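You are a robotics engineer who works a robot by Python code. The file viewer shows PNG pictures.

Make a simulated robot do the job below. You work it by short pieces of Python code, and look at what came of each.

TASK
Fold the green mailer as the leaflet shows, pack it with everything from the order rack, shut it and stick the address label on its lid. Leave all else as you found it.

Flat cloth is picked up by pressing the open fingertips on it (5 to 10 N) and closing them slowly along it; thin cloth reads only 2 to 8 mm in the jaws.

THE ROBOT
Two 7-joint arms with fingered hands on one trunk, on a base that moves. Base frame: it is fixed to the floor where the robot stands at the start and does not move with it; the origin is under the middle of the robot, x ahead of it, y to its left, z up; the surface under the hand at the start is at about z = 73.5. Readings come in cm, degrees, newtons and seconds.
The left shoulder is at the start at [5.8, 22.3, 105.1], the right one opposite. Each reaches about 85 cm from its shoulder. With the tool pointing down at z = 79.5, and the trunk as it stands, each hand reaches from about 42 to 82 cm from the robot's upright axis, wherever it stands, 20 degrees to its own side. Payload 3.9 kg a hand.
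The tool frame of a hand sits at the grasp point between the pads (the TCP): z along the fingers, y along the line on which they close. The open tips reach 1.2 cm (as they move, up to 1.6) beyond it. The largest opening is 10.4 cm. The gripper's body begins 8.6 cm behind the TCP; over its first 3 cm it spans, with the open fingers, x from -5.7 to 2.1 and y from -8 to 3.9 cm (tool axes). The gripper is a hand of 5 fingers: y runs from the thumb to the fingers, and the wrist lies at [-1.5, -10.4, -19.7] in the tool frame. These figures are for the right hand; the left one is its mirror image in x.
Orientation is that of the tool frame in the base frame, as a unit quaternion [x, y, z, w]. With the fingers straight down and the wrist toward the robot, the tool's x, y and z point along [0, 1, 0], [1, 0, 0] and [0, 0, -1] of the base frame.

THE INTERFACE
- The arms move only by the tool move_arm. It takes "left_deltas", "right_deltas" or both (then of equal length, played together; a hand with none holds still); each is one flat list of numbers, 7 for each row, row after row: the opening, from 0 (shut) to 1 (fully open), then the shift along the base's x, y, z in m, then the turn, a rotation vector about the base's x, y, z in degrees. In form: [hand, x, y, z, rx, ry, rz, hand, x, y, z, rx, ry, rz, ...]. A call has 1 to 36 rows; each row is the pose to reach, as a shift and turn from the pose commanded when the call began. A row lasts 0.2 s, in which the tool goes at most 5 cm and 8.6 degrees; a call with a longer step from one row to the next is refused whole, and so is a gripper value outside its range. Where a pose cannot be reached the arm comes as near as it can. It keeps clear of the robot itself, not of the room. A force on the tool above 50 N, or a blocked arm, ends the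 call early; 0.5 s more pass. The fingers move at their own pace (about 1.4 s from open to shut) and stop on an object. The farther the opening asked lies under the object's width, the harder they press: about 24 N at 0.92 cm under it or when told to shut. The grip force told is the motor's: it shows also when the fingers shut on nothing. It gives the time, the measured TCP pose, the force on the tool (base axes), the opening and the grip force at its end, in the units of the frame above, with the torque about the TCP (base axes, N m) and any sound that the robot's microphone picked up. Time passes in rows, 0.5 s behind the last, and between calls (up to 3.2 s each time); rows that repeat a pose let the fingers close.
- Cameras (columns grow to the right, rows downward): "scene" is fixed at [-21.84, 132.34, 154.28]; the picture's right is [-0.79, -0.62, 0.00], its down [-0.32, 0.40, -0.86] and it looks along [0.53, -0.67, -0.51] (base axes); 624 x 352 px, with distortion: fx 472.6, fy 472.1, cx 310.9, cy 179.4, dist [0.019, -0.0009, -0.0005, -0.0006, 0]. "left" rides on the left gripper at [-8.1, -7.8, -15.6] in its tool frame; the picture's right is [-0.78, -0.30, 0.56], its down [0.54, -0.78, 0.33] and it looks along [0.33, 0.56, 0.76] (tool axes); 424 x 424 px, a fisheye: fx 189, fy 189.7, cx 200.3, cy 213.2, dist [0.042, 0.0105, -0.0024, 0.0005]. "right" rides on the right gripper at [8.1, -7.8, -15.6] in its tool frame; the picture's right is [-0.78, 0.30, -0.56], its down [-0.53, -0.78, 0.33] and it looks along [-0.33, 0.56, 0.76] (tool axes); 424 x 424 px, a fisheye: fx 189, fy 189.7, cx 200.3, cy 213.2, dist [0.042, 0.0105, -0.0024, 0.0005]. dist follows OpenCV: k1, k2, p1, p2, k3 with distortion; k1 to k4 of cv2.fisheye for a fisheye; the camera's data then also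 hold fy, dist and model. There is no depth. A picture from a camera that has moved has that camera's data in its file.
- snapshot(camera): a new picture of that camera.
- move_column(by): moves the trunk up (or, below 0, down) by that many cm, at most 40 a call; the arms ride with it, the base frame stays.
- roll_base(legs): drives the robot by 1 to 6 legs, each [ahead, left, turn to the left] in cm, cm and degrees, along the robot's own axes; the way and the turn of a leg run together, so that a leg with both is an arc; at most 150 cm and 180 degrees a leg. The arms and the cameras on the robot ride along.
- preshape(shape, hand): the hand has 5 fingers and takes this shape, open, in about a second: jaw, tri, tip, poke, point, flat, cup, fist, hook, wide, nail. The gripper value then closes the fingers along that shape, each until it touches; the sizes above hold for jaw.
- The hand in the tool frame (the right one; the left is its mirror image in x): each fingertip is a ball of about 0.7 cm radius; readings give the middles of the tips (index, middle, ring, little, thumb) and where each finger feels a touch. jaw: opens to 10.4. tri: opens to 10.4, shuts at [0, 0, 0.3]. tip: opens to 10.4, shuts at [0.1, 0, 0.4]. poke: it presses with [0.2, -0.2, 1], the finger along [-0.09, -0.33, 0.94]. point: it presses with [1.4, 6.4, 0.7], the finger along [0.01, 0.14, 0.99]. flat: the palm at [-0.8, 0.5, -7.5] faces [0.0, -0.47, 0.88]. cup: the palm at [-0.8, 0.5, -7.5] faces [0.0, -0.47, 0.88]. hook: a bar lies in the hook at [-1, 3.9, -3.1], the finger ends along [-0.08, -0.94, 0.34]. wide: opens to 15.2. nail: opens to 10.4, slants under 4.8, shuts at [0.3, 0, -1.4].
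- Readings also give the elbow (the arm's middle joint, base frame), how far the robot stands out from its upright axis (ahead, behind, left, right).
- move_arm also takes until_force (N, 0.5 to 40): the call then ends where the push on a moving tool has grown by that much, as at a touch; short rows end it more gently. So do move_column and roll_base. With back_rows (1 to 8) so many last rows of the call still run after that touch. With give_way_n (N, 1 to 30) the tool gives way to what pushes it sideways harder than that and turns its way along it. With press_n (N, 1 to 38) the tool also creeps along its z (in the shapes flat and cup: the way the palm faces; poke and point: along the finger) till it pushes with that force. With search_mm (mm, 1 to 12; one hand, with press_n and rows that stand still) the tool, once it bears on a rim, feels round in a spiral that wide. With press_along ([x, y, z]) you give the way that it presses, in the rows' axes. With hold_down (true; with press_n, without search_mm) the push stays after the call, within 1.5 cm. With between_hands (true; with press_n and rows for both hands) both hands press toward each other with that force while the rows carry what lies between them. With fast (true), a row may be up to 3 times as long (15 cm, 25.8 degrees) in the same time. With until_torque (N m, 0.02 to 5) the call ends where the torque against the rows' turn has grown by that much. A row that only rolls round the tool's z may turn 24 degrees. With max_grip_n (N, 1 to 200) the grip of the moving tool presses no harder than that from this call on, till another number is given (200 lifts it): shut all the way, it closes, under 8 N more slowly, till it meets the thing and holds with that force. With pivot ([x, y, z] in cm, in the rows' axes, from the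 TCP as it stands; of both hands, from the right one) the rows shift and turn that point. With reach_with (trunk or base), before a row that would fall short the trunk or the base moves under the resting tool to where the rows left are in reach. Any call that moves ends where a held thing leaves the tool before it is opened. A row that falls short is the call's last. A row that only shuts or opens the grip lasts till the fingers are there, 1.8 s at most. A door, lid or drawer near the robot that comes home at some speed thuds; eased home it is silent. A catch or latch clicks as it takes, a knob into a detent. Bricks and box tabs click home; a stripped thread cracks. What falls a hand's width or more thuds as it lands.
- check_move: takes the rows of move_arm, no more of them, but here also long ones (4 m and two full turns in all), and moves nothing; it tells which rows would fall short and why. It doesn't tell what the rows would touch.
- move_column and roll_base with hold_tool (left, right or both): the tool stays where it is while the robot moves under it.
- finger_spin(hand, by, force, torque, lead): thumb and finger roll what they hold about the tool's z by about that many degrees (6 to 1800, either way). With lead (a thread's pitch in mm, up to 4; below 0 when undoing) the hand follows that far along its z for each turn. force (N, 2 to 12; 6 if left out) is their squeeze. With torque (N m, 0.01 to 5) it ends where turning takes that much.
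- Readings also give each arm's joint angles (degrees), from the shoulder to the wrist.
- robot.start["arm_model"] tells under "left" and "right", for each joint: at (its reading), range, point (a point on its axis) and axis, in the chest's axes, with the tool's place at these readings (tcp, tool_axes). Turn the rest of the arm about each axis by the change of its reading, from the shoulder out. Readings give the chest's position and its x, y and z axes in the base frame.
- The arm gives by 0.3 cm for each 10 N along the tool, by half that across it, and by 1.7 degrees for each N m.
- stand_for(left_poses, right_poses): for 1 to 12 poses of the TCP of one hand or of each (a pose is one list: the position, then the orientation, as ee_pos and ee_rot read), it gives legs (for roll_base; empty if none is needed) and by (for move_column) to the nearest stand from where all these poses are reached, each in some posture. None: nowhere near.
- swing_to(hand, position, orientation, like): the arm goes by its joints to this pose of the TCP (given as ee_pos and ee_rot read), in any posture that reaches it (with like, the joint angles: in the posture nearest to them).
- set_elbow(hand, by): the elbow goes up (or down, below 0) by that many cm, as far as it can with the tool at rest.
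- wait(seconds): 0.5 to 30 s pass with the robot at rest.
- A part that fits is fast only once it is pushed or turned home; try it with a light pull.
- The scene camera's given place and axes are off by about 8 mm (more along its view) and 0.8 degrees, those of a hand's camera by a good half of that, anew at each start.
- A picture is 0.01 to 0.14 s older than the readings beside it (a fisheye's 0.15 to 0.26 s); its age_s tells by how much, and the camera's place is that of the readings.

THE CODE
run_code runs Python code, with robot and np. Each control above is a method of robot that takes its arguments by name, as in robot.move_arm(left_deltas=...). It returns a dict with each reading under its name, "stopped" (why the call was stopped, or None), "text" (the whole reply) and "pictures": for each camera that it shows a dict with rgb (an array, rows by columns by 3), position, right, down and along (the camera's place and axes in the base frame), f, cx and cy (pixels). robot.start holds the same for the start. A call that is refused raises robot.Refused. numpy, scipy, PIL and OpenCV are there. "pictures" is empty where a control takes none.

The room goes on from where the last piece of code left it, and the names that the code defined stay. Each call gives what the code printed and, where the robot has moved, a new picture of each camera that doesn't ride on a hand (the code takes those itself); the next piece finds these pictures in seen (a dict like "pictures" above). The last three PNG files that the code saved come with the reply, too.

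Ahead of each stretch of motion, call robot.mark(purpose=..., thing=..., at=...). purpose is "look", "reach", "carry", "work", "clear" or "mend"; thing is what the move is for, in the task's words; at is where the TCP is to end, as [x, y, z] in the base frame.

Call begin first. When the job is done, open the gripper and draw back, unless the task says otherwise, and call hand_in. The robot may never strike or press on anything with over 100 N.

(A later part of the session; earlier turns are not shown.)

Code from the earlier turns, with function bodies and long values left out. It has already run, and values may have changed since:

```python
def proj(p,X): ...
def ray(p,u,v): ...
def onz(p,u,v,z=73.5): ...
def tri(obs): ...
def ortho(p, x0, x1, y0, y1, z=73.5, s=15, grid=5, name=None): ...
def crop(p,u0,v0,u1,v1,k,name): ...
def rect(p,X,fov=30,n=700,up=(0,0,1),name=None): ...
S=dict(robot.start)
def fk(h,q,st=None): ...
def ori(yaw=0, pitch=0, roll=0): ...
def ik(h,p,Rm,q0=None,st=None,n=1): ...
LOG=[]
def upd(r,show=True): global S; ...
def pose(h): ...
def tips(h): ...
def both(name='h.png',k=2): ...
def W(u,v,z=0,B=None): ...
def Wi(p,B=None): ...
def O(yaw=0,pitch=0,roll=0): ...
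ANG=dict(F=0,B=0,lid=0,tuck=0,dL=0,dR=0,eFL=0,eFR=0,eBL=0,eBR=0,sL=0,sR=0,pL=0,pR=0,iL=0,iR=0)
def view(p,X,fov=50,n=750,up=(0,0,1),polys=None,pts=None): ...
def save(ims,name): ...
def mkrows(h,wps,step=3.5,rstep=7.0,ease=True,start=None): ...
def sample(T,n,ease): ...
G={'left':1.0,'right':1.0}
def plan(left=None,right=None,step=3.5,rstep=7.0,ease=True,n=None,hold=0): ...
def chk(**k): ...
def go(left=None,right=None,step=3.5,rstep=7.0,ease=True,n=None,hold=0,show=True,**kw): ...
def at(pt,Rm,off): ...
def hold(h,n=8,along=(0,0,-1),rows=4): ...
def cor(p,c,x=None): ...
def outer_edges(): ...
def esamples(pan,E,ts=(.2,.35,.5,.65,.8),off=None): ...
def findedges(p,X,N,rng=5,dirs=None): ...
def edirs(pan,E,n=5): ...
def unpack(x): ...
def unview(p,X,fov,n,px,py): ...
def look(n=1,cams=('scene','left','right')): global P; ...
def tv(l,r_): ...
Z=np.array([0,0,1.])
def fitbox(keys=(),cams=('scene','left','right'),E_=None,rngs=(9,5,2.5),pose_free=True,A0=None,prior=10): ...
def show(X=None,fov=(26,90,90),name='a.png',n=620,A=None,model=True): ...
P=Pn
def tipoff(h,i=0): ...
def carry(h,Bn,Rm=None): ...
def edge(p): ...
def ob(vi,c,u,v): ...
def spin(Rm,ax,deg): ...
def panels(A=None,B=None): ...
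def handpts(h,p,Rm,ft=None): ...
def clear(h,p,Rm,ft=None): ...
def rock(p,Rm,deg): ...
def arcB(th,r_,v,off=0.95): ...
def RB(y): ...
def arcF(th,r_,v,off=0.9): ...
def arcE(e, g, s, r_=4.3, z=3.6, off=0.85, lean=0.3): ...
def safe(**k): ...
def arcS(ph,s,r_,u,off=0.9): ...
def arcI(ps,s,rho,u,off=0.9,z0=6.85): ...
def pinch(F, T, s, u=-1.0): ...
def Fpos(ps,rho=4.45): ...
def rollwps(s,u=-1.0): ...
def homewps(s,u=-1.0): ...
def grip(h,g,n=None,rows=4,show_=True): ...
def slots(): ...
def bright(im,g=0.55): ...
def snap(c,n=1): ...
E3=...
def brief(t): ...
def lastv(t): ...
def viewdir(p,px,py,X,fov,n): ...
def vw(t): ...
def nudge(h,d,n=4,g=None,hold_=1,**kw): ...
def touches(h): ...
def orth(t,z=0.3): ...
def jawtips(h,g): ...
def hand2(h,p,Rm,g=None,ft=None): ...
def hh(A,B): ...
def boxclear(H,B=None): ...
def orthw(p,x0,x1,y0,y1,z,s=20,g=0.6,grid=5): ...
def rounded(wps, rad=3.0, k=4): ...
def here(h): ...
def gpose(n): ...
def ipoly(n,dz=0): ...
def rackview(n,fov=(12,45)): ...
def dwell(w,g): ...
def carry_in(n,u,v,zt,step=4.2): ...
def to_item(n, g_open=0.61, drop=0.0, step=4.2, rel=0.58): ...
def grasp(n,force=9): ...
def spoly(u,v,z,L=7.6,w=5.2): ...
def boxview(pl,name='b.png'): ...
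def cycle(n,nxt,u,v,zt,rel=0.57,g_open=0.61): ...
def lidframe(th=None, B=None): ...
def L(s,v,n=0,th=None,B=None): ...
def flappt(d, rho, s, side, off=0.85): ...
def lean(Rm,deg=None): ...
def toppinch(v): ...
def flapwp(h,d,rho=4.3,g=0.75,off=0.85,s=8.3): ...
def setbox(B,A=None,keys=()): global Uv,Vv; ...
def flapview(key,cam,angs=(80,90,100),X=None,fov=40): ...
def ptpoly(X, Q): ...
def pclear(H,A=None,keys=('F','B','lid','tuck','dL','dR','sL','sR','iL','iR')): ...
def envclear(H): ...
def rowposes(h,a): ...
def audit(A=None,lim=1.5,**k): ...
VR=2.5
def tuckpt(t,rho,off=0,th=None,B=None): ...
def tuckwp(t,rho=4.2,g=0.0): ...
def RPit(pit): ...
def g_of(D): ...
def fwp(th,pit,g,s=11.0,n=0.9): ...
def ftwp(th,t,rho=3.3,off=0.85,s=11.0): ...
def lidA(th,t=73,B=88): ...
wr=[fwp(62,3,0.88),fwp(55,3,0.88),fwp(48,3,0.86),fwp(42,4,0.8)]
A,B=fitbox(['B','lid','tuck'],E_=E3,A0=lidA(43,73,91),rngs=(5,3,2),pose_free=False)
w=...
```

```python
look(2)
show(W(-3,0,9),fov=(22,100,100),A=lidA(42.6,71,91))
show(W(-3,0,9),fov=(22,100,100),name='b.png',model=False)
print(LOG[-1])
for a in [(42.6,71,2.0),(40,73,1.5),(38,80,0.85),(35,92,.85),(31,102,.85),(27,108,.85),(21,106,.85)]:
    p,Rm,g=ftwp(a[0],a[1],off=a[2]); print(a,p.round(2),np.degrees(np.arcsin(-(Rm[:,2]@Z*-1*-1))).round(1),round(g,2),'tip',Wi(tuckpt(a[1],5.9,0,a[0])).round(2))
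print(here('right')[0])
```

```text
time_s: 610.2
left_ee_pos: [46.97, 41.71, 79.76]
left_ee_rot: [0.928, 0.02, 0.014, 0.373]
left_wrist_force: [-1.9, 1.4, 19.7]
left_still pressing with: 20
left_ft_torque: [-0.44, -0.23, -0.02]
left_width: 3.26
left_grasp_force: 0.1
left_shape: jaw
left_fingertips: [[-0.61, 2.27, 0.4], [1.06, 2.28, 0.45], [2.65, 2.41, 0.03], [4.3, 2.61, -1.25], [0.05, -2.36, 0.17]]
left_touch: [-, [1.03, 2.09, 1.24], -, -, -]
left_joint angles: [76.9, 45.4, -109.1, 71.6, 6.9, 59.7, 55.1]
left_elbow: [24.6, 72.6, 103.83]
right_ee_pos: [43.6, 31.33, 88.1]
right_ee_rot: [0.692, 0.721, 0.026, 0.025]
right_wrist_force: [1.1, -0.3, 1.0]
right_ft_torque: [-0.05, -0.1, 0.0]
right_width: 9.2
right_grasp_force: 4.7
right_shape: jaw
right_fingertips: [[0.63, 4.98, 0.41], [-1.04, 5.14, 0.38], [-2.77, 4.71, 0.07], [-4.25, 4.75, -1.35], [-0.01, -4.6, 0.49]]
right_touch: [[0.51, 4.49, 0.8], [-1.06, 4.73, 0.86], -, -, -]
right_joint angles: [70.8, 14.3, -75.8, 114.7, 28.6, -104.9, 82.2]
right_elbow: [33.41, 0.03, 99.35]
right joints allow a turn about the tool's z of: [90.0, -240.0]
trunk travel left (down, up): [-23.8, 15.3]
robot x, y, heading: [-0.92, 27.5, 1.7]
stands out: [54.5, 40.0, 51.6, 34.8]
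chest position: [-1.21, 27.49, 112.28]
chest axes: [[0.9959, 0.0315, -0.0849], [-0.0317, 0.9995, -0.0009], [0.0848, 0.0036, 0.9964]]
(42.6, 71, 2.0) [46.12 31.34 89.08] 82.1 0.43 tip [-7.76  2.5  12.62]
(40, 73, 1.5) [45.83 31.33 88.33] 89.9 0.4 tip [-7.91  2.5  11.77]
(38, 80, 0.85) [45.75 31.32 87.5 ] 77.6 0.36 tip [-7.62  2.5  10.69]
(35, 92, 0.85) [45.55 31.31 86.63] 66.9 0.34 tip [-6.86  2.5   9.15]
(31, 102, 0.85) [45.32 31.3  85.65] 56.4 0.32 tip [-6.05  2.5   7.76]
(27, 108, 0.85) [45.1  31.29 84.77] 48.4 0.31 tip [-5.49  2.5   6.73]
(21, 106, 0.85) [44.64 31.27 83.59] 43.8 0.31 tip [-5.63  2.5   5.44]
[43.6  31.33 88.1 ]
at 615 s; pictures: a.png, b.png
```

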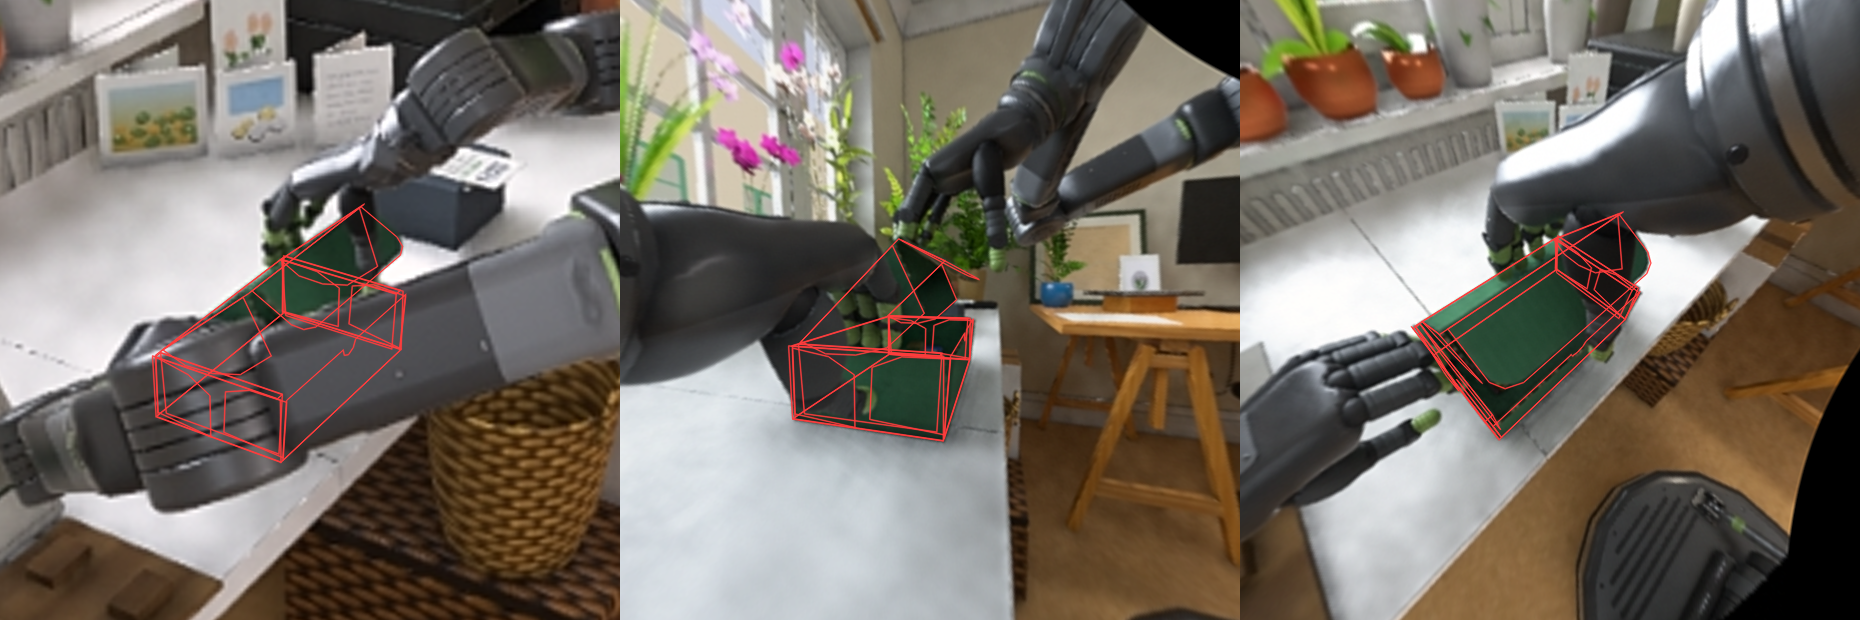

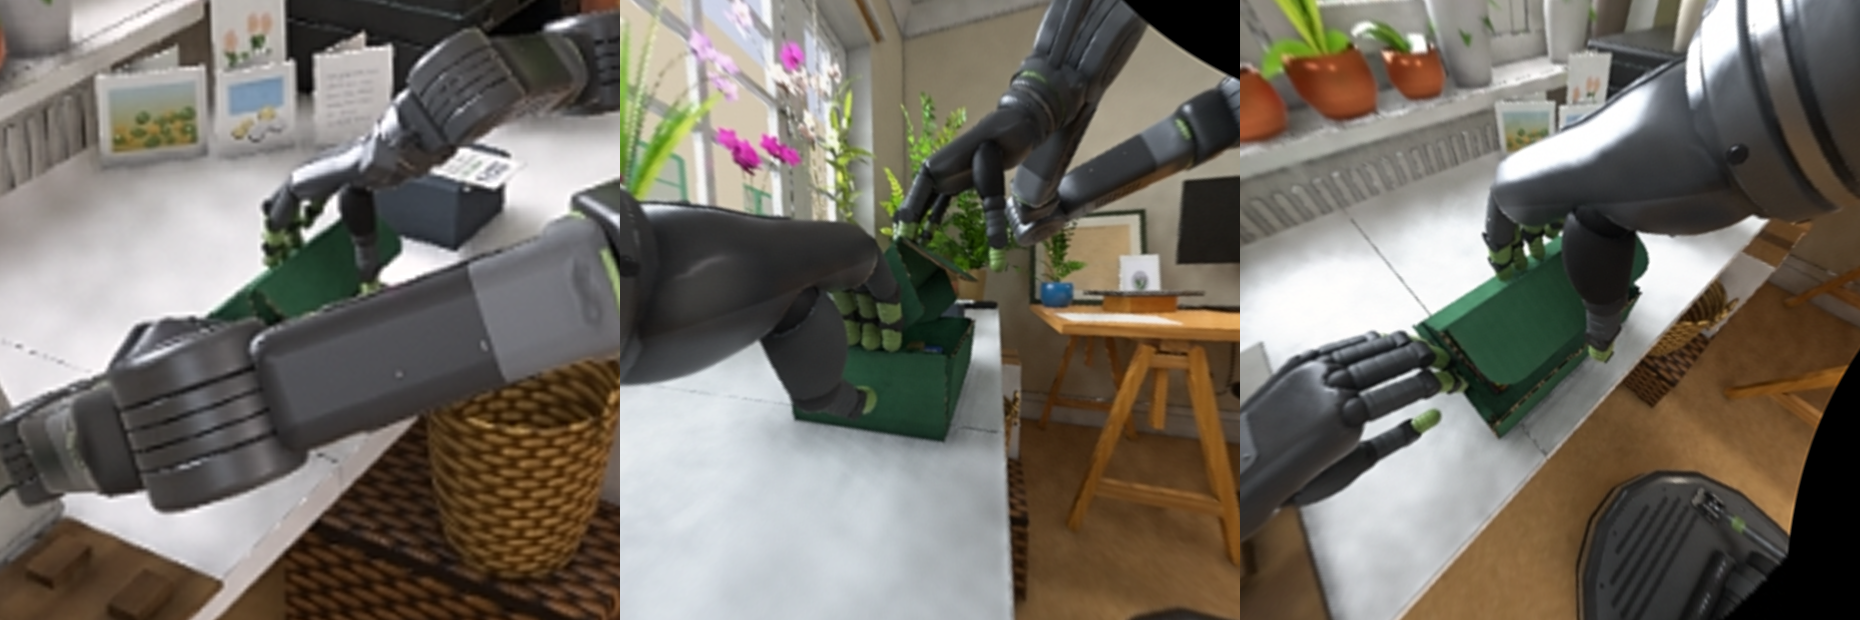

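```python
wp=[ftwp(41,72,off=2.0),ftwp(38,80),ftwp(35,92),ftwp(32,102)]
wp[0]=fwp(41,5,0.5)
for w in wp: print(w[0].round(2),round(w[2],2))
audit(right=wp,step=1.0,rstep=4,A=lidA(32,102),lim=0.0)
```

```text
[45.4  31.31 88.18] 0.5
[45.75 31.32 87.5 ] 0.36
[45.55 31.31 86.63] 0.34
[45.42 31.31 85.85] 0.32
rows 10 every row is in reach right fingertips at the last pose, as now bent (base frame): [[49.8, 32.1, 88.3], [49.9, 30.4, 88.4], [49.5, 28.7, 88.5], [48.8, 27.2, 89.
at 617 s; pictures: scene
```

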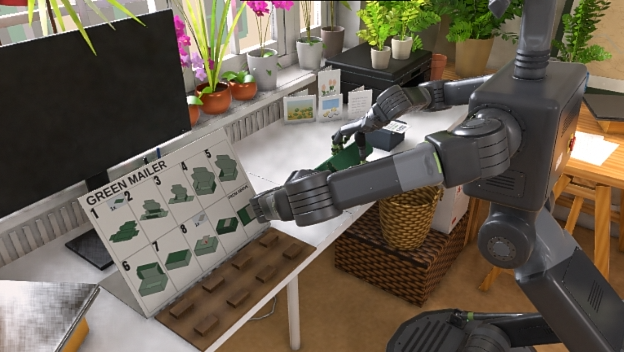

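```python
robot.mark(purpose='work',thing='tuck flap and lid of the green mailer',at=[float(x) for x in wp[-1][0]])
r=go(right=wp,step=1.0,rstep=4,n=13,max_grip_n=9)
print(r['text'])
look(2)
print(np.array([Wi(t) for t in tips('right')]).round(2))
show(W(-3,0,8),fov=(20,80,80),A=lidA(32,102,89))
show(W(-3,0,8),fov=(20,80,80),name='b.png',model=False)
```

```text
t 620.1 stopped: None
  left [46.98 41.7  79.75] F [-2.5, 0.5, 20.6] w 3.31 g 0.2 jaw q [77, 45, -109, 72, 7, 60, 55]
  right [45.35 31.28 86.03] F [1.8, 0.3, 0.1] w 7.53 g 9.3 jaw q [67, 16, -95, 118, -9, -102, 93]
  extra {'left_still pressing with': 20, 'left_touch': [None, [0.96, 2.04, 1.21], None, None, None], 'right_touch': [[0.56, 3.77, 0.58], None, None, None, None], "right joints allow a turn about the tool's z of": [50.0, -110.0]}
time_s: 620.1
left_ee_pos: [46.98, 41.7, 79.75]
left_ee_rot: [0.928, 0.021, 0.015, 0.373]
left_wrist_force: [-2.5, 0.5, 20.6]
left_still pressing with: 20
left_ft_torque: [-0.49, -0.21, -0.05]
left_width: 3.31
left_grasp_force: 0.2
left_shape: jaw
left_fingertips: [[-0.61, 2.27, 0.4], [1.06, 2.28, 0.45], [2.65, 2.41, 0.03], [4.3, 2.61, -1.25], [0.05, -2.36, 0.17]]
left_touch: [-, [0.96, 2.04, 1.21], -, -, -]
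left_joint angles: [77.0, 45.4, -109.1, 71.7, 6.9, 59.6, 55.2]
left_elbow: [24.4, 72.55, 103.7]
right_ee_pos: [45.35, 31.28, 86.03]
right_ee_rot: [0.664, 0.693, 0.204, 0.193]
right_wrist_force: [1.8, 0.3, 0.1]
right_ft_torque: [0.03, 0.0, -0.01]
right_width: 7.53
right_grasp_force: 9.3
right_shape: jaw
right_fingertips: [[0.6, 4.3, 0.44], [-1.09, 4.48, 0.43], [-2.82, 4.41, -0.01], [-4.21, 4.18, -1.21], [0.03, -3.58, 0.4]]
right_touch: [[0.56, 3.77, 0.58], -, -, -, -]
right_joint angles: [67.2, 15.9, -94.7, 118.2, -8.6, -102.0, 92.6]
right_elbow: [32.24, -0.56, 97.01]
right joints allow a turn about the tool's z of: [50.0, -110.0]
trunk travel left (down, up): [-23.8, 15.3]
robot x, y, heading: [-0.92, 27.5, 1.7]
stands out: [54.5, 40.0, 51.6, 35.3]
chest position: [-1.2, 27.49, 112.24]
chest axes: [[0.9959, 0.0315, -0.0853], [-0.0317, 0.9995, -0.0009], [0.0852, 0.0036, 0.9964]]
[[-0.3   3.07 14.48]
 [-0.16  1.38 14.58]
 [-0.45 -0.35 14.91]
 [-1.29 -1.75 15.79]
 [-6.96  2.51 10.26]]
at 620 s; pictures: scene, a.png, b.png
```

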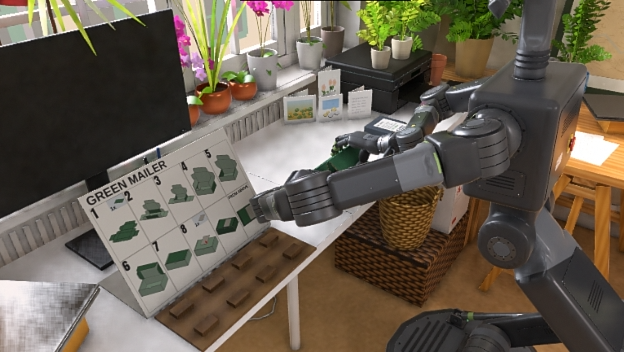

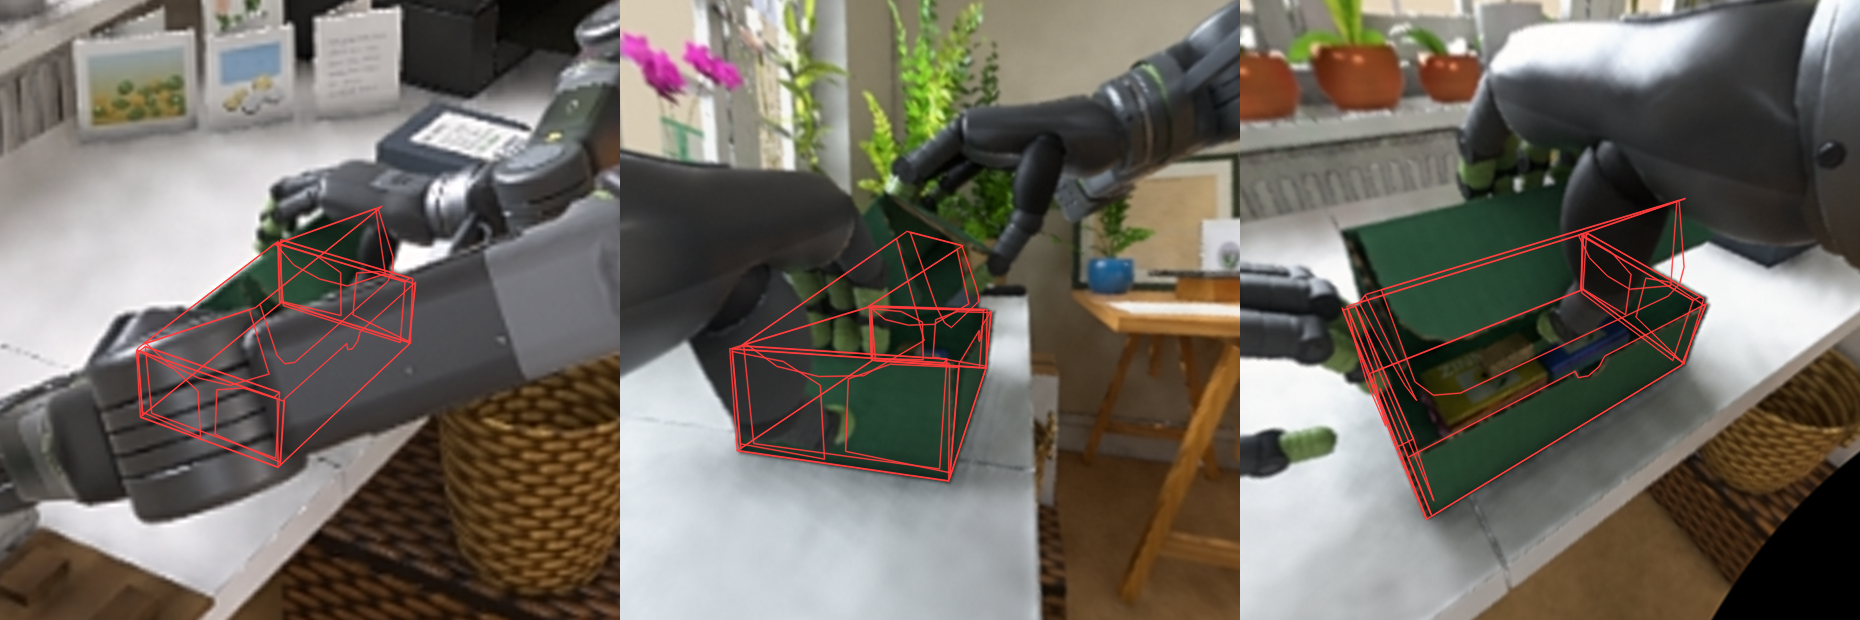

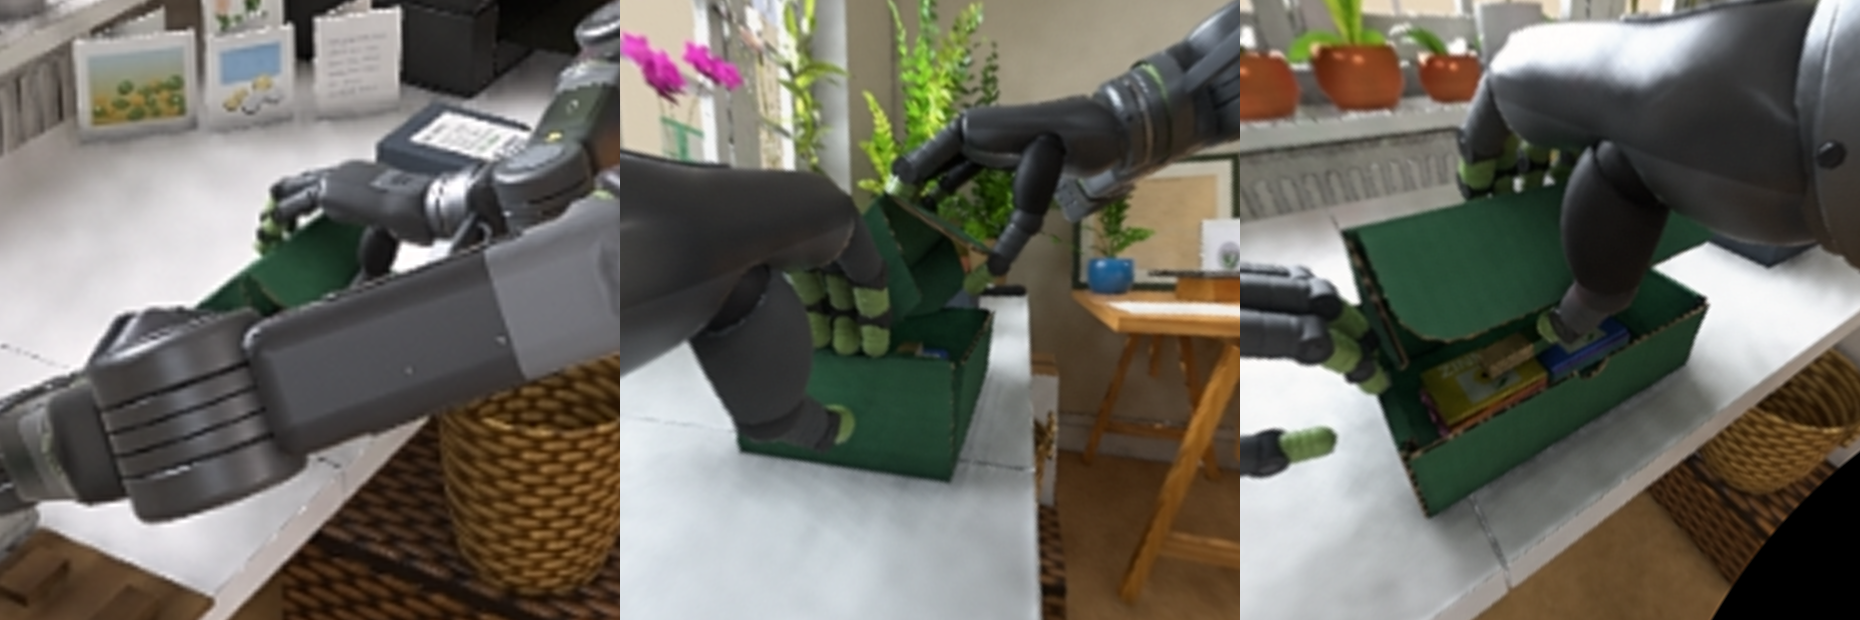

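```python
print(E3)
A_,B_=fitbox(keys=('lid','tuck','B'),E_=E3,A0=lidA(49,80,90),rngs=(9,5,2.5))
print('theta',180-A_['B']-A_['lid'])
show(W(-3,0,10),fov=(16,60,80),A=A_)
save([view(P['left'],W(-4,2.5,12),32,800),view(P['right'],W(-5,2.5,11),50,800)],'b.png')
```

```text
[('tuck', 1), ('tuck', 4), ('tuck', 7), ('dL', 1), ('dL', 2), ('dL', 3), ('dL', 4), ('dR', 1), ('dR', 2), ('dR', 3), ('dR', 4), ('sL', 0), ('sR', 0), ('F', 0)]
fit [49.39 29.15  2.36 43.49 80.34 91.72] [('left', 7), ('right', 4)] rms 0.1
theta 44.79244196596854
at 620 s; pictures: a.png, b.png
```

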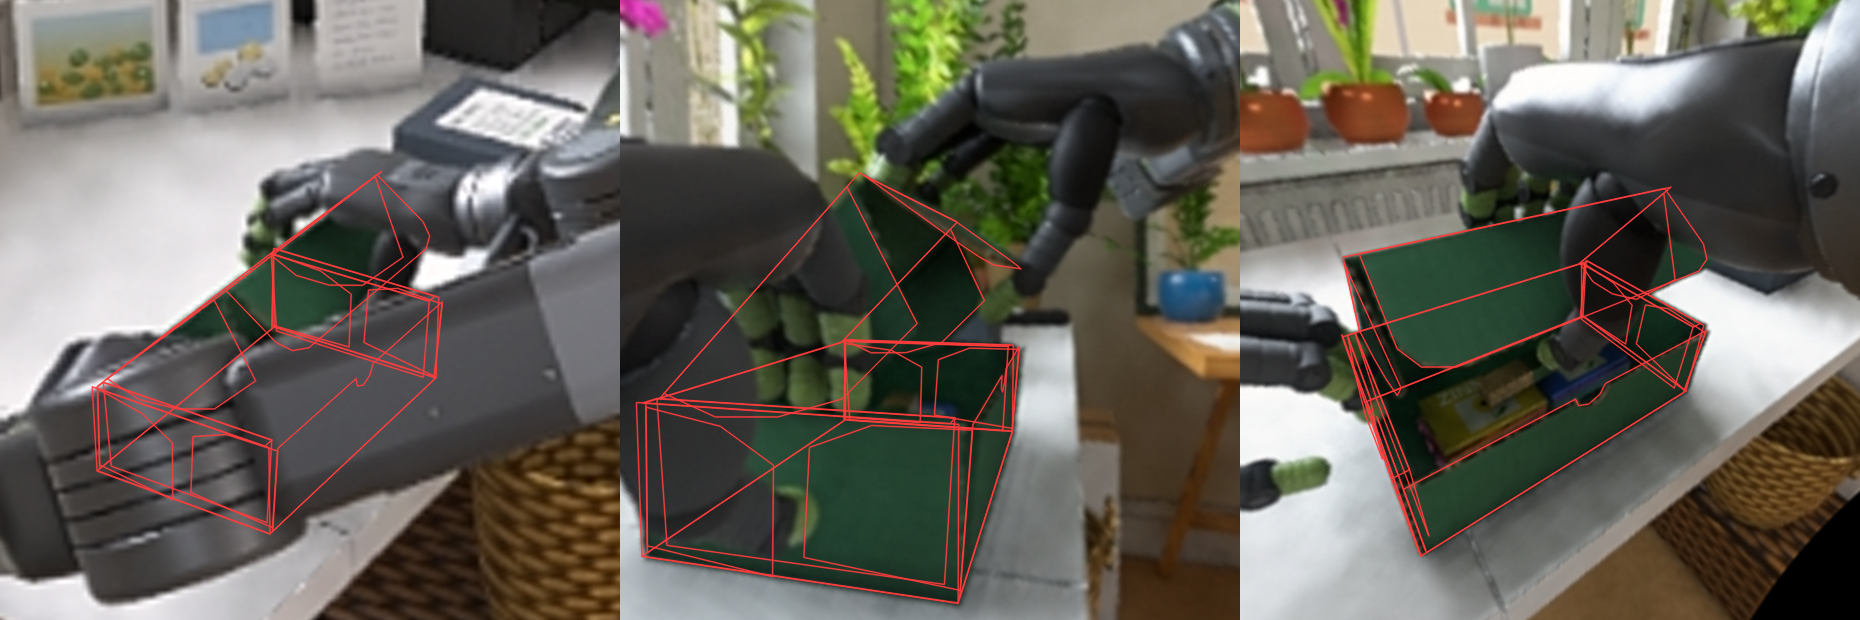

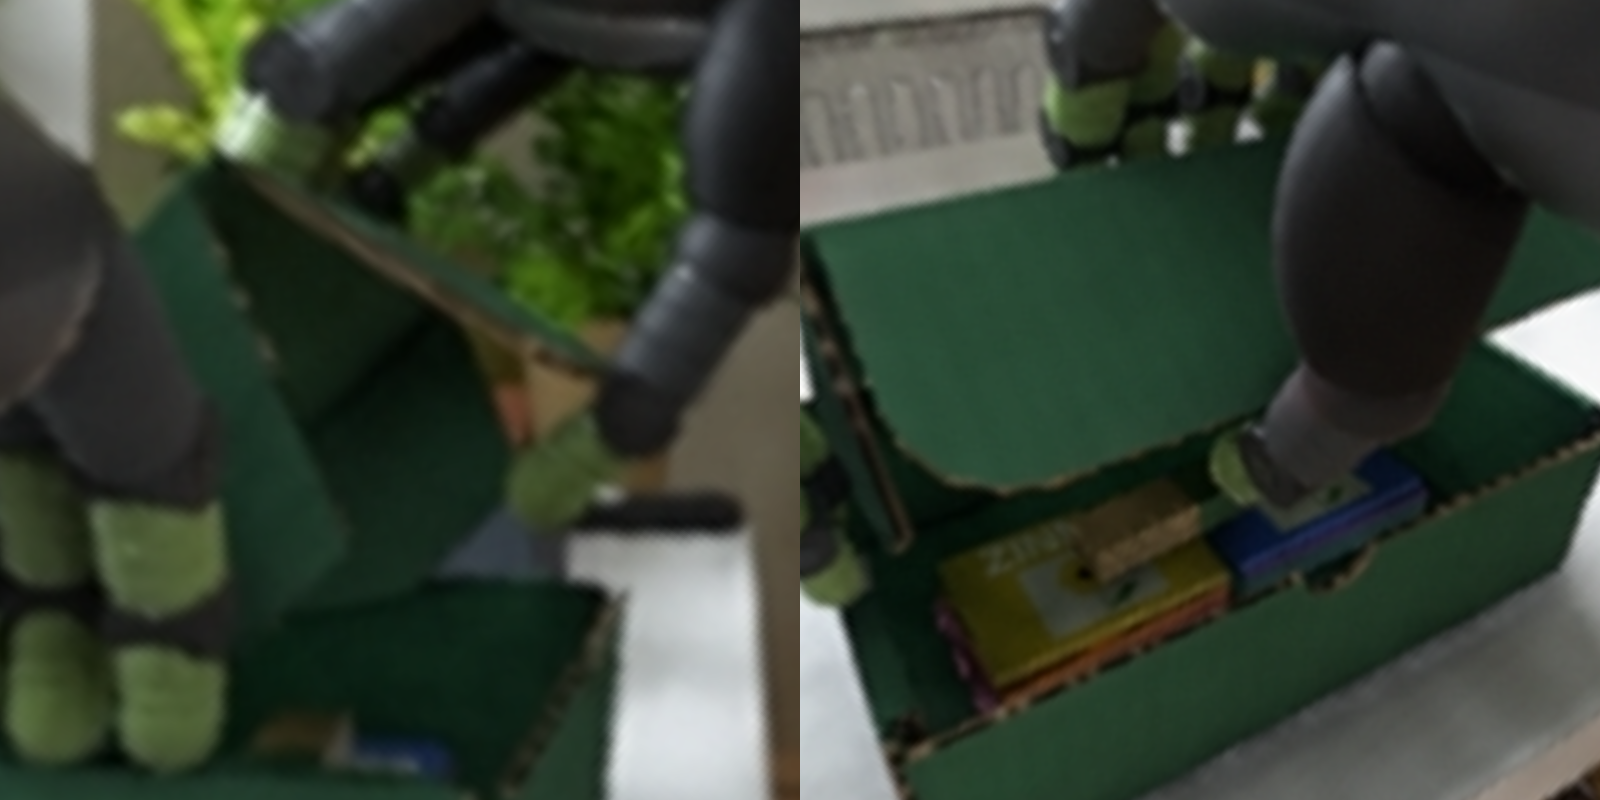

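```python
ANG['B']=90
wp=[fwp(42,30,0.72,s=10.3),fwp(36,20,0.74,s=10.6),fwp(32,12,0.62,s=11),fwp(31.5,11,0.34,s=11)]
for w in wp:
    ft=jawtips('right',w[2]); print(w[0].round(2),round(w[2],2),Wi(w[0]+w[1]@ft[0]).round(2),Wi(w[0]+w[1]@ft[4]).round(2), ik('right',w[0],w[1]))
a=plan(right=wp,step=1.0,rstep=4,n=12,hold=2)
print(np.array(a['right_deltas']).reshape(-1,7).round(3))
print(robot.check_move(**a)['text'][:100])
```

```text
[45.12 31.29 85.86] 0.72 [-0.36  3.1  14.28] [-8.19  2.5   9.86] (array([  67.3 ,   15.65,  -93.18,  117.87,   -5.49, -101.78,   91.62]), 5.0065358177199776e-05)
[43.76 31.23 85.96] 0.74 [-1.36  3.1  13.68] [-10.02   2.5   10.61] (array([  67.43,   15.46,  -86.92,  118.87,    6.66, -103.04,   88.2 ]), 0.00023906937112799553)
[43.44 31.22 86.34] 0.62 [-2.16  3.1  13.32] [-9.95  2.5  11.74] (array([  67.94,   15.09,  -81.34,  117.32,   16.8 , -103.39,   84.98]), 0.0003904120898885831)
[44.84 31.28 86.62] 0.34 [-2.21  3.1  13.24] [-7.1   2.5  12.37] (array([  68.86,   15.16,  -80.02,  114.7 ,   18.92, -101.39,   83.41]), 0.000432080153722694)
[[ 0.39 -0.    0.   -0.   -0.06  0.47  0.01]
 [ 0.54 -0.    0.   -0.   -0.17  1.41  0.02]
 [ 0.68 -0.    0.   -0.   -0.28  2.35  0.03]
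 [ 0.72 -0.01  0.   -0.   -0.4   4.71  0.03]
 [ 0.73 -0.01 -0.   -0.   -0.53  7.59  0.04]
 [ 0.74 -0.01 -0.   -0.   -0.66 10.47  0.04]
 [ 0.73 -0.02 -0.   -0.   -0.78 13.34  0.05]
 [ 0.69 -0.02 -0.    0.   -0.91 16.22  0.05]
 [ 0.64 -0.02 -0.    0.   -1.03 19.1   0.06]
 [ 0.55 -0.02 -0.    0.   -1.11 20.83  0.06]
 [ 0.41 -0.01 -0.    0.01 -1.13 21.34  0.06]
 [ 0.34 -0.01  0.    0.01 -1.14 21.59  0.06]
 [ 0.34 -0.01  0.    0.01 -1.14 21.59  0.06]
 [ 0.34 -0.01  0.    0.01 -1.14 21.59  0.06]]
every row is in reach
right fingertips at the last pose, as now bent (base frame): [[48.8, 32.1, 86.
at 620 s; pictures: scene
```

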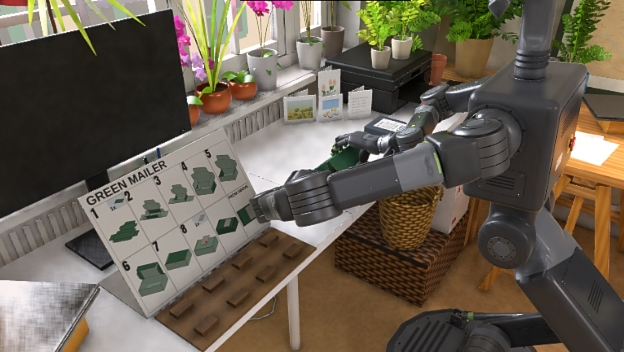

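```python
G['right']=0.70
robot.mark(purpose='mend',thing='tuck flap and lid of the green mailer',at=[float(x) for x in wp[-1][0]])
r=go(right=wp,step=1.0,rstep=4,n=13,hold=1,max_grip_n=14)
look(2)
print(np.array([Wi(t) for t in tips('right')]).round(2), r['right_fingertips'], r.get('right_touch'))
A_,B_=fitbox(keys=('lid','tuck','B'),E_=E3,A0=lidA(32,77,90),rngs=(9,5,2.5))
print('theta',180-A_['B']-A_['lid'])
show(W(-3,0,9),fov=(16,60,80),A=A_)
save([view(P['left'],W(-4,2.5,10),32,800),view(P['right'],W(-5,2.5,9),60,800)],'b.png')
```

```text
t 623.8 stopped: None
  left [46.98 41.7  79.75] F [-2.6, 0.0, 20.9] w 3.31 g 0.0 jaw q [77, 45, -109, 72, 7, 60, 55]
  right [44.88 31.27 86.53] F [-0.4, 0.2, 1.2] w 5.66 g 4.9 jaw q [69, 15, -80, 115, 19, -102, 84]
  extra {'left_still pressing with': 20, 'left_touch': [None, [0.98, 2.16, 1.18], None, None, None], 'right_touch': [[0.58, 3.37, 0.82], None, None, None, [0.07, -2.79, 0.9]], "right joints allow a turn about the tool's z of": [20.0, -250.0]}
[[-0.94  3.1  13.36]
 [-0.7   1.4  13.37]
 [-0.69 -0.28 13.79]
 [-1.37 -1.71 14.86]
 [-7.69  2.5  12.14]] [[0.59, 3.69, 0.38], [-1.11, 3.92, 0.42], [-2.79, 4.0, 0.01], [-4.22, 3.53, -1.17], [0.03, -3.17, 0.29]] [[0.58, 3.37, 0.82], None, None, None, [0.07, -2.79, 0.9]]
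fit [ 49.33  29.14   2.28  40.46 111.29 113.75] [('scene', 8), ('left', 5), ('right', 10)] rms 1.44
theta 25.797253853521767
at 624 s; pictures: scene, a.png, b.png
```

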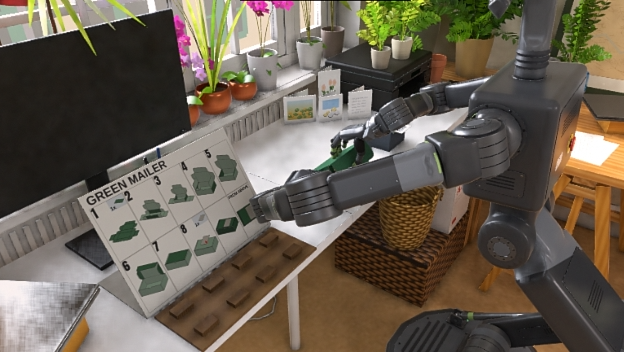

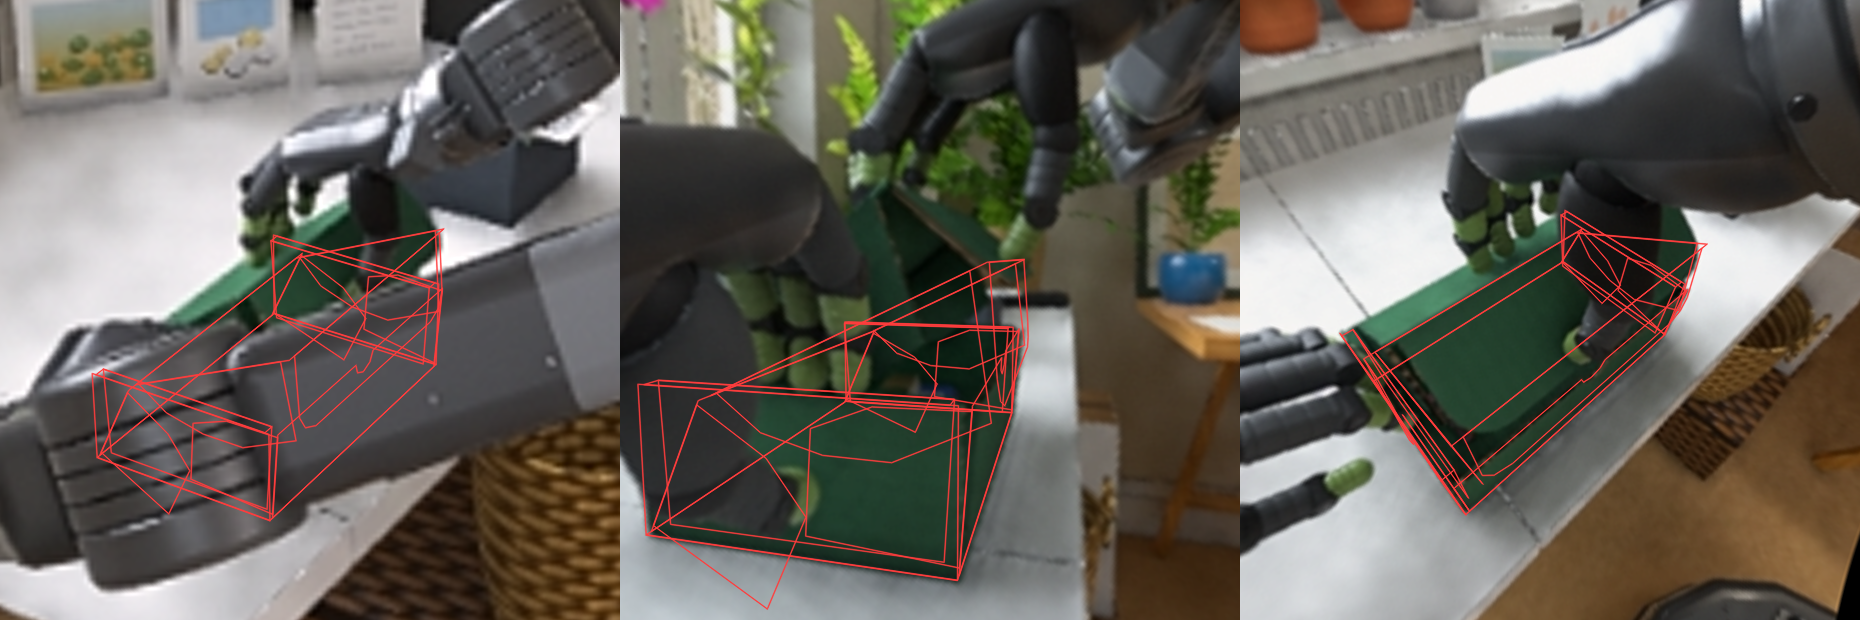

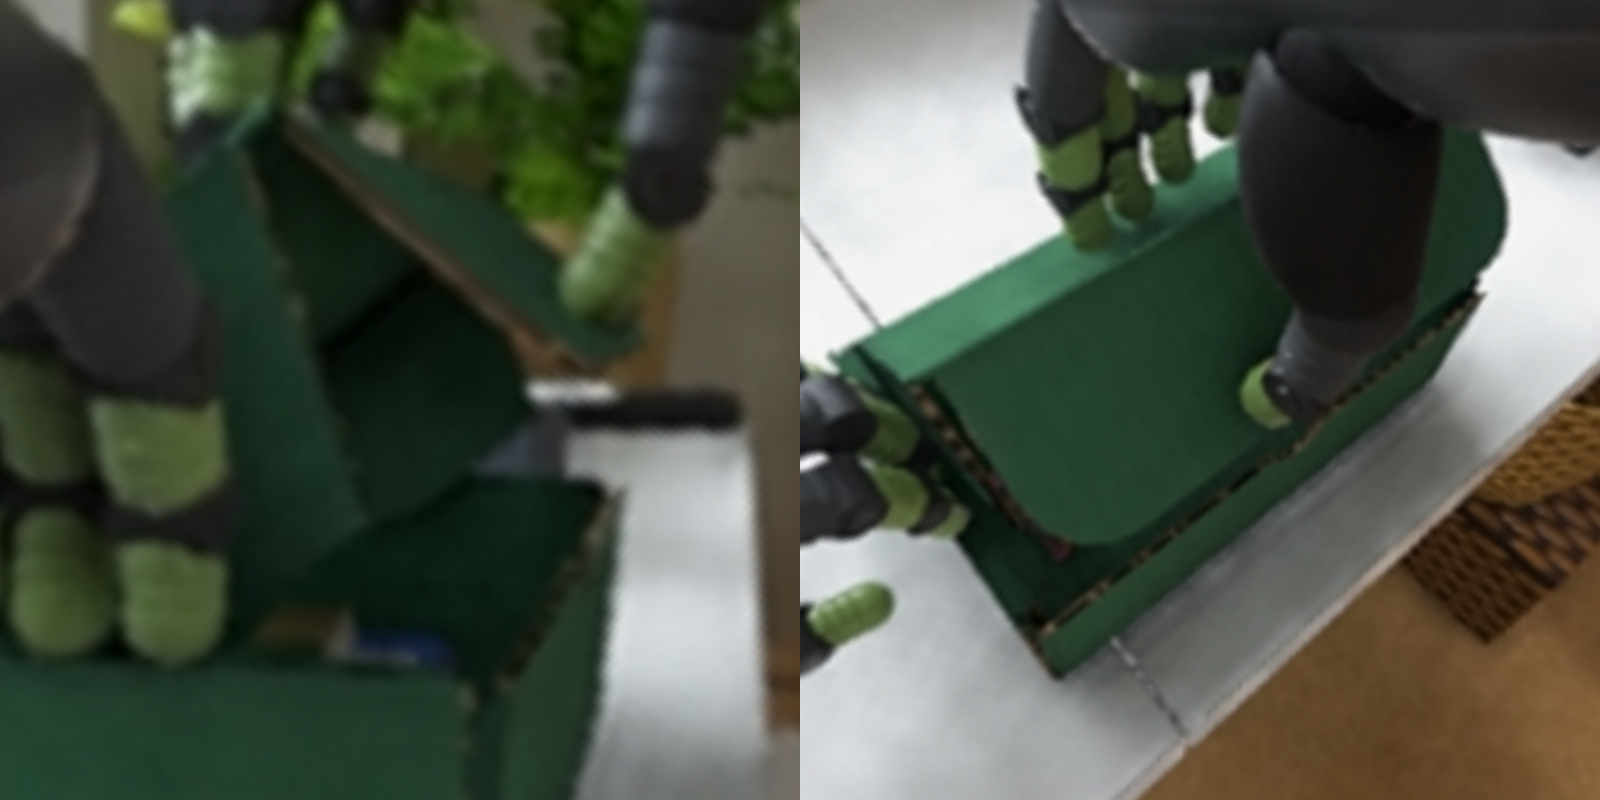

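```python
rr=robot.snapshot(camera='left'); print(rr['text'][:1500])
look(2)
A_,B_=fitbox(keys=('lid','tuck'),E_=E3,A0=lidA(37,78,90),rngs=(6,4,2.5),prior=4)
print('theta',180-A_['B']-A_['lid'])
show(W(-3,0,9),fov=(16,60,80),A=A_)
save([view(P['left'],W(-4,2.5,10),32,800),view(P['right'],W(-5,2.5,9),60,800)],'b.png')
```

```text
taken
fit [49.29 29.12  3.05 49.87 76.73] [('left', 5), ('right', 2)] rms 0.29
theta 40.13037715762693
at 624 s; pictures: a.png, b.png
```

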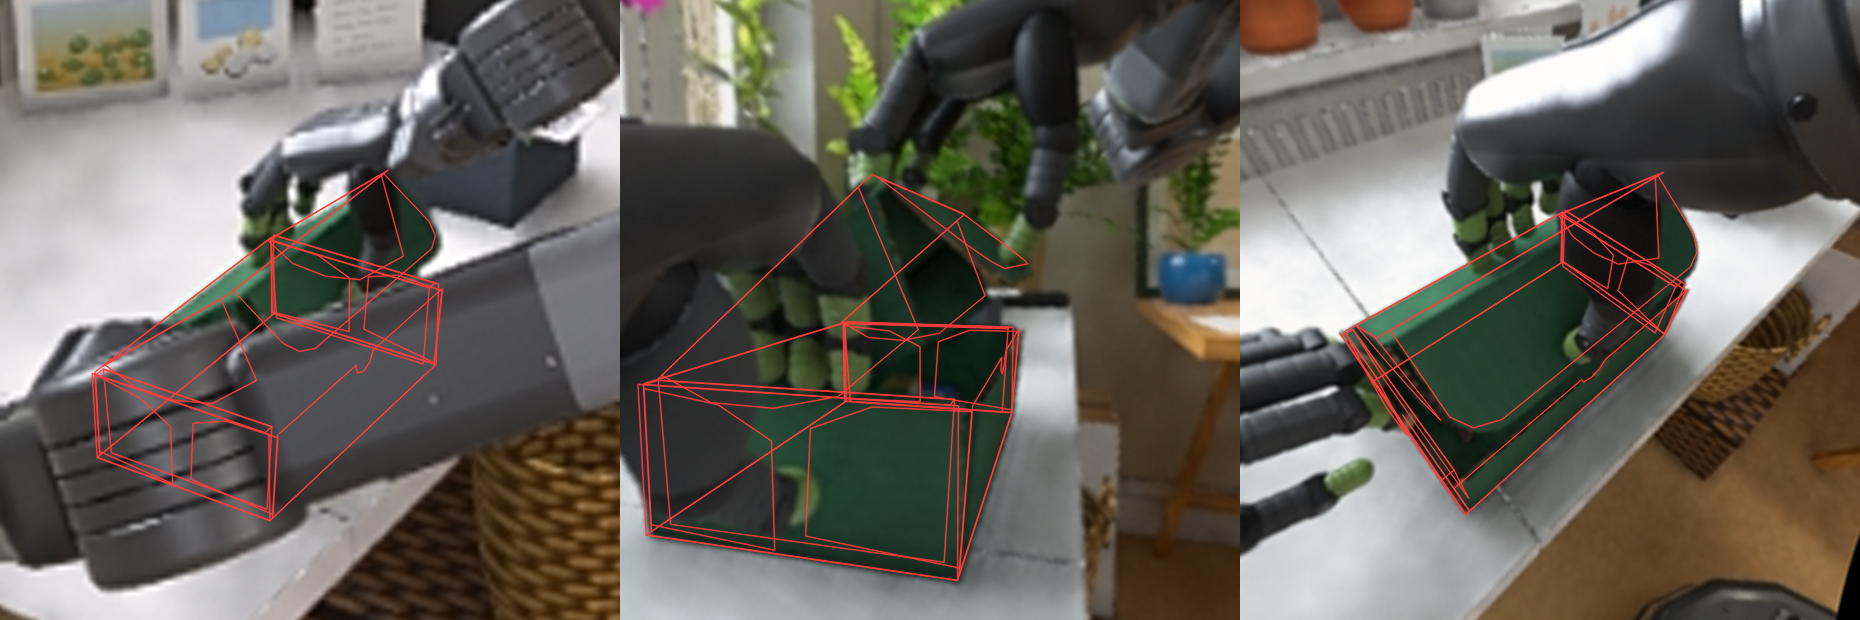

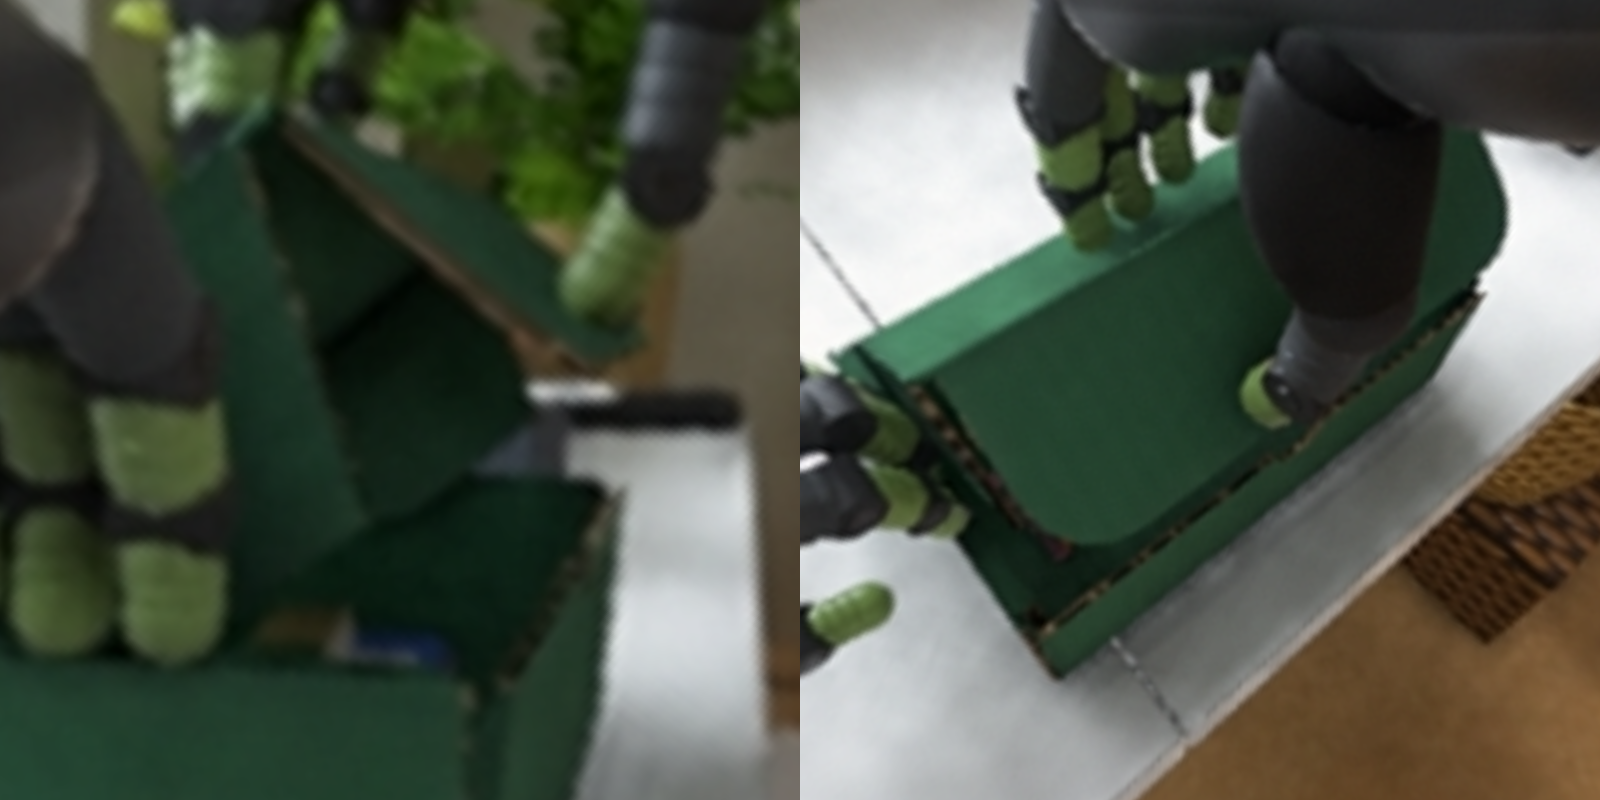

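```python
def fix_wp(th,t,rho=4.2,g=0.5,nF=1.05,off=0.8):
    ft=jawtips('right',g); Tt=ft[4]; Ft=(ft[0]+ft[1])/2; Ft[0]=0
    T=tuckpt(t,rho,off,th); d=np.linalg.norm(Ft-Tt); a=np.radians(t)
    nT=-rho*np.sin(a)+off*np.cos(a); ang=np.degrees(np.arcsin((nF-nT)/d))
    pit=ang-th+np.degrees(np.arctan2((Ft-Tt)[2],(Ft-Tt)[1])); Rm=RPit(pit)
    return (at(T,Rm,Tt),Rm,g),pit
wp=[]
for a in [(35,88,4.3),(31,98,4.2),(28.5,103,4.1)]:
    w,pit=fix_wp(*a); wp.append(w); ft=jawtips('right',w[2])
    print(a,w[0].round(2),round(pit,1),Wi(w[0]+w[1]@ft[0]).round(2),Wi(w[0]+w[1]@ft[4]).round(2),'tip',Wi(tuckpt(a[1],5.9,0,a[0])).round(2))
G['right']=0.5
robot.mark(purpose='work',thing='tuck flap and lid of the green mailer',at=[float(x) for x in wp[-1][0]])
r=safe(right=wp,step=0.6,rstep=3,n=8,hold=1)
look(2)
print(np.array([Wi(t) for t in tips('right')]).round(2), r['right_fingertips'], r.get('right_touch'))
show(W(-3,0,9),fov=(16,60,80),A=lidA(28.5,103,90))
save([view(P['left'],W(-4,2.5,9),32,800),view(P['right'],W(-5,2.5,9),60,800)],'b.png')
```

```text
(35, 88, 4.3) [45.56 31.31 85.98] 18.4 [-0.71  3.1  13.19] [-7.09  2.5  11.15] tip [-7.42  2.5   9.39]
(31, 98, 4.2) [45.81 31.33 84.84] 22.5 [-0.51  3.1  12.28] [-6.73  2.5   9.79] tip [-6.66  2.5   7.91]
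(28.5, 103, 4.1) [46.01 31.33 84.23] 23.6 [-0.33  3.1  11.73] [-6.5   2.5   9.12] tip [-6.21  2.5   7.17]
t 625.9 stopped: stopped in row 9 (right hand): the held thing left the tool; the commanded pose is now the measured one
  left [46.97 41.71 79.75] F [-0.9, 0.3, 20.9] w 3.27 g 0.0 jaw q [77, 45, -109, 72, 7, 60, 55]
  right [45.72 31.32 84.8 ] F [-1.1, 0.3, 1.5] w 5.33 g 0.0 jaw q [67, 16, -89, 116, 2, -99, 89]
  extra {'left_still pressing with': 20, 'left_touch': [None, [1.04, 2.08, 1.12], None, None, None], 'right_touch': [None, None, None, None, [0.02, -3.19, 0.68]], "right joints allow a turn about the tool's z of": [20.0, -90.0], 'stopped in row 9 (right hand)': 'the held thing left the tool; the commanded pose is now the measured one'}
[[-0.53  3.15 12.25]
 [-0.55  1.4  12.19]
 [-0.66 -0.26 12.57]
 [-1.   -1.73 13.75]
 [-7.07  2.51  9.69]] [[0.65, 3.37, 0.4], [-1.1, 3.33, 0.44], [-2.76, 3.38, 0.05], [-4.22, 3.53, -1.17], [0.01, -3.65, 0.2]] [None, None, None, None, [0.02, -3.19, 0.68]]
at 626 s; pictures: scene, a.png, b.png
```

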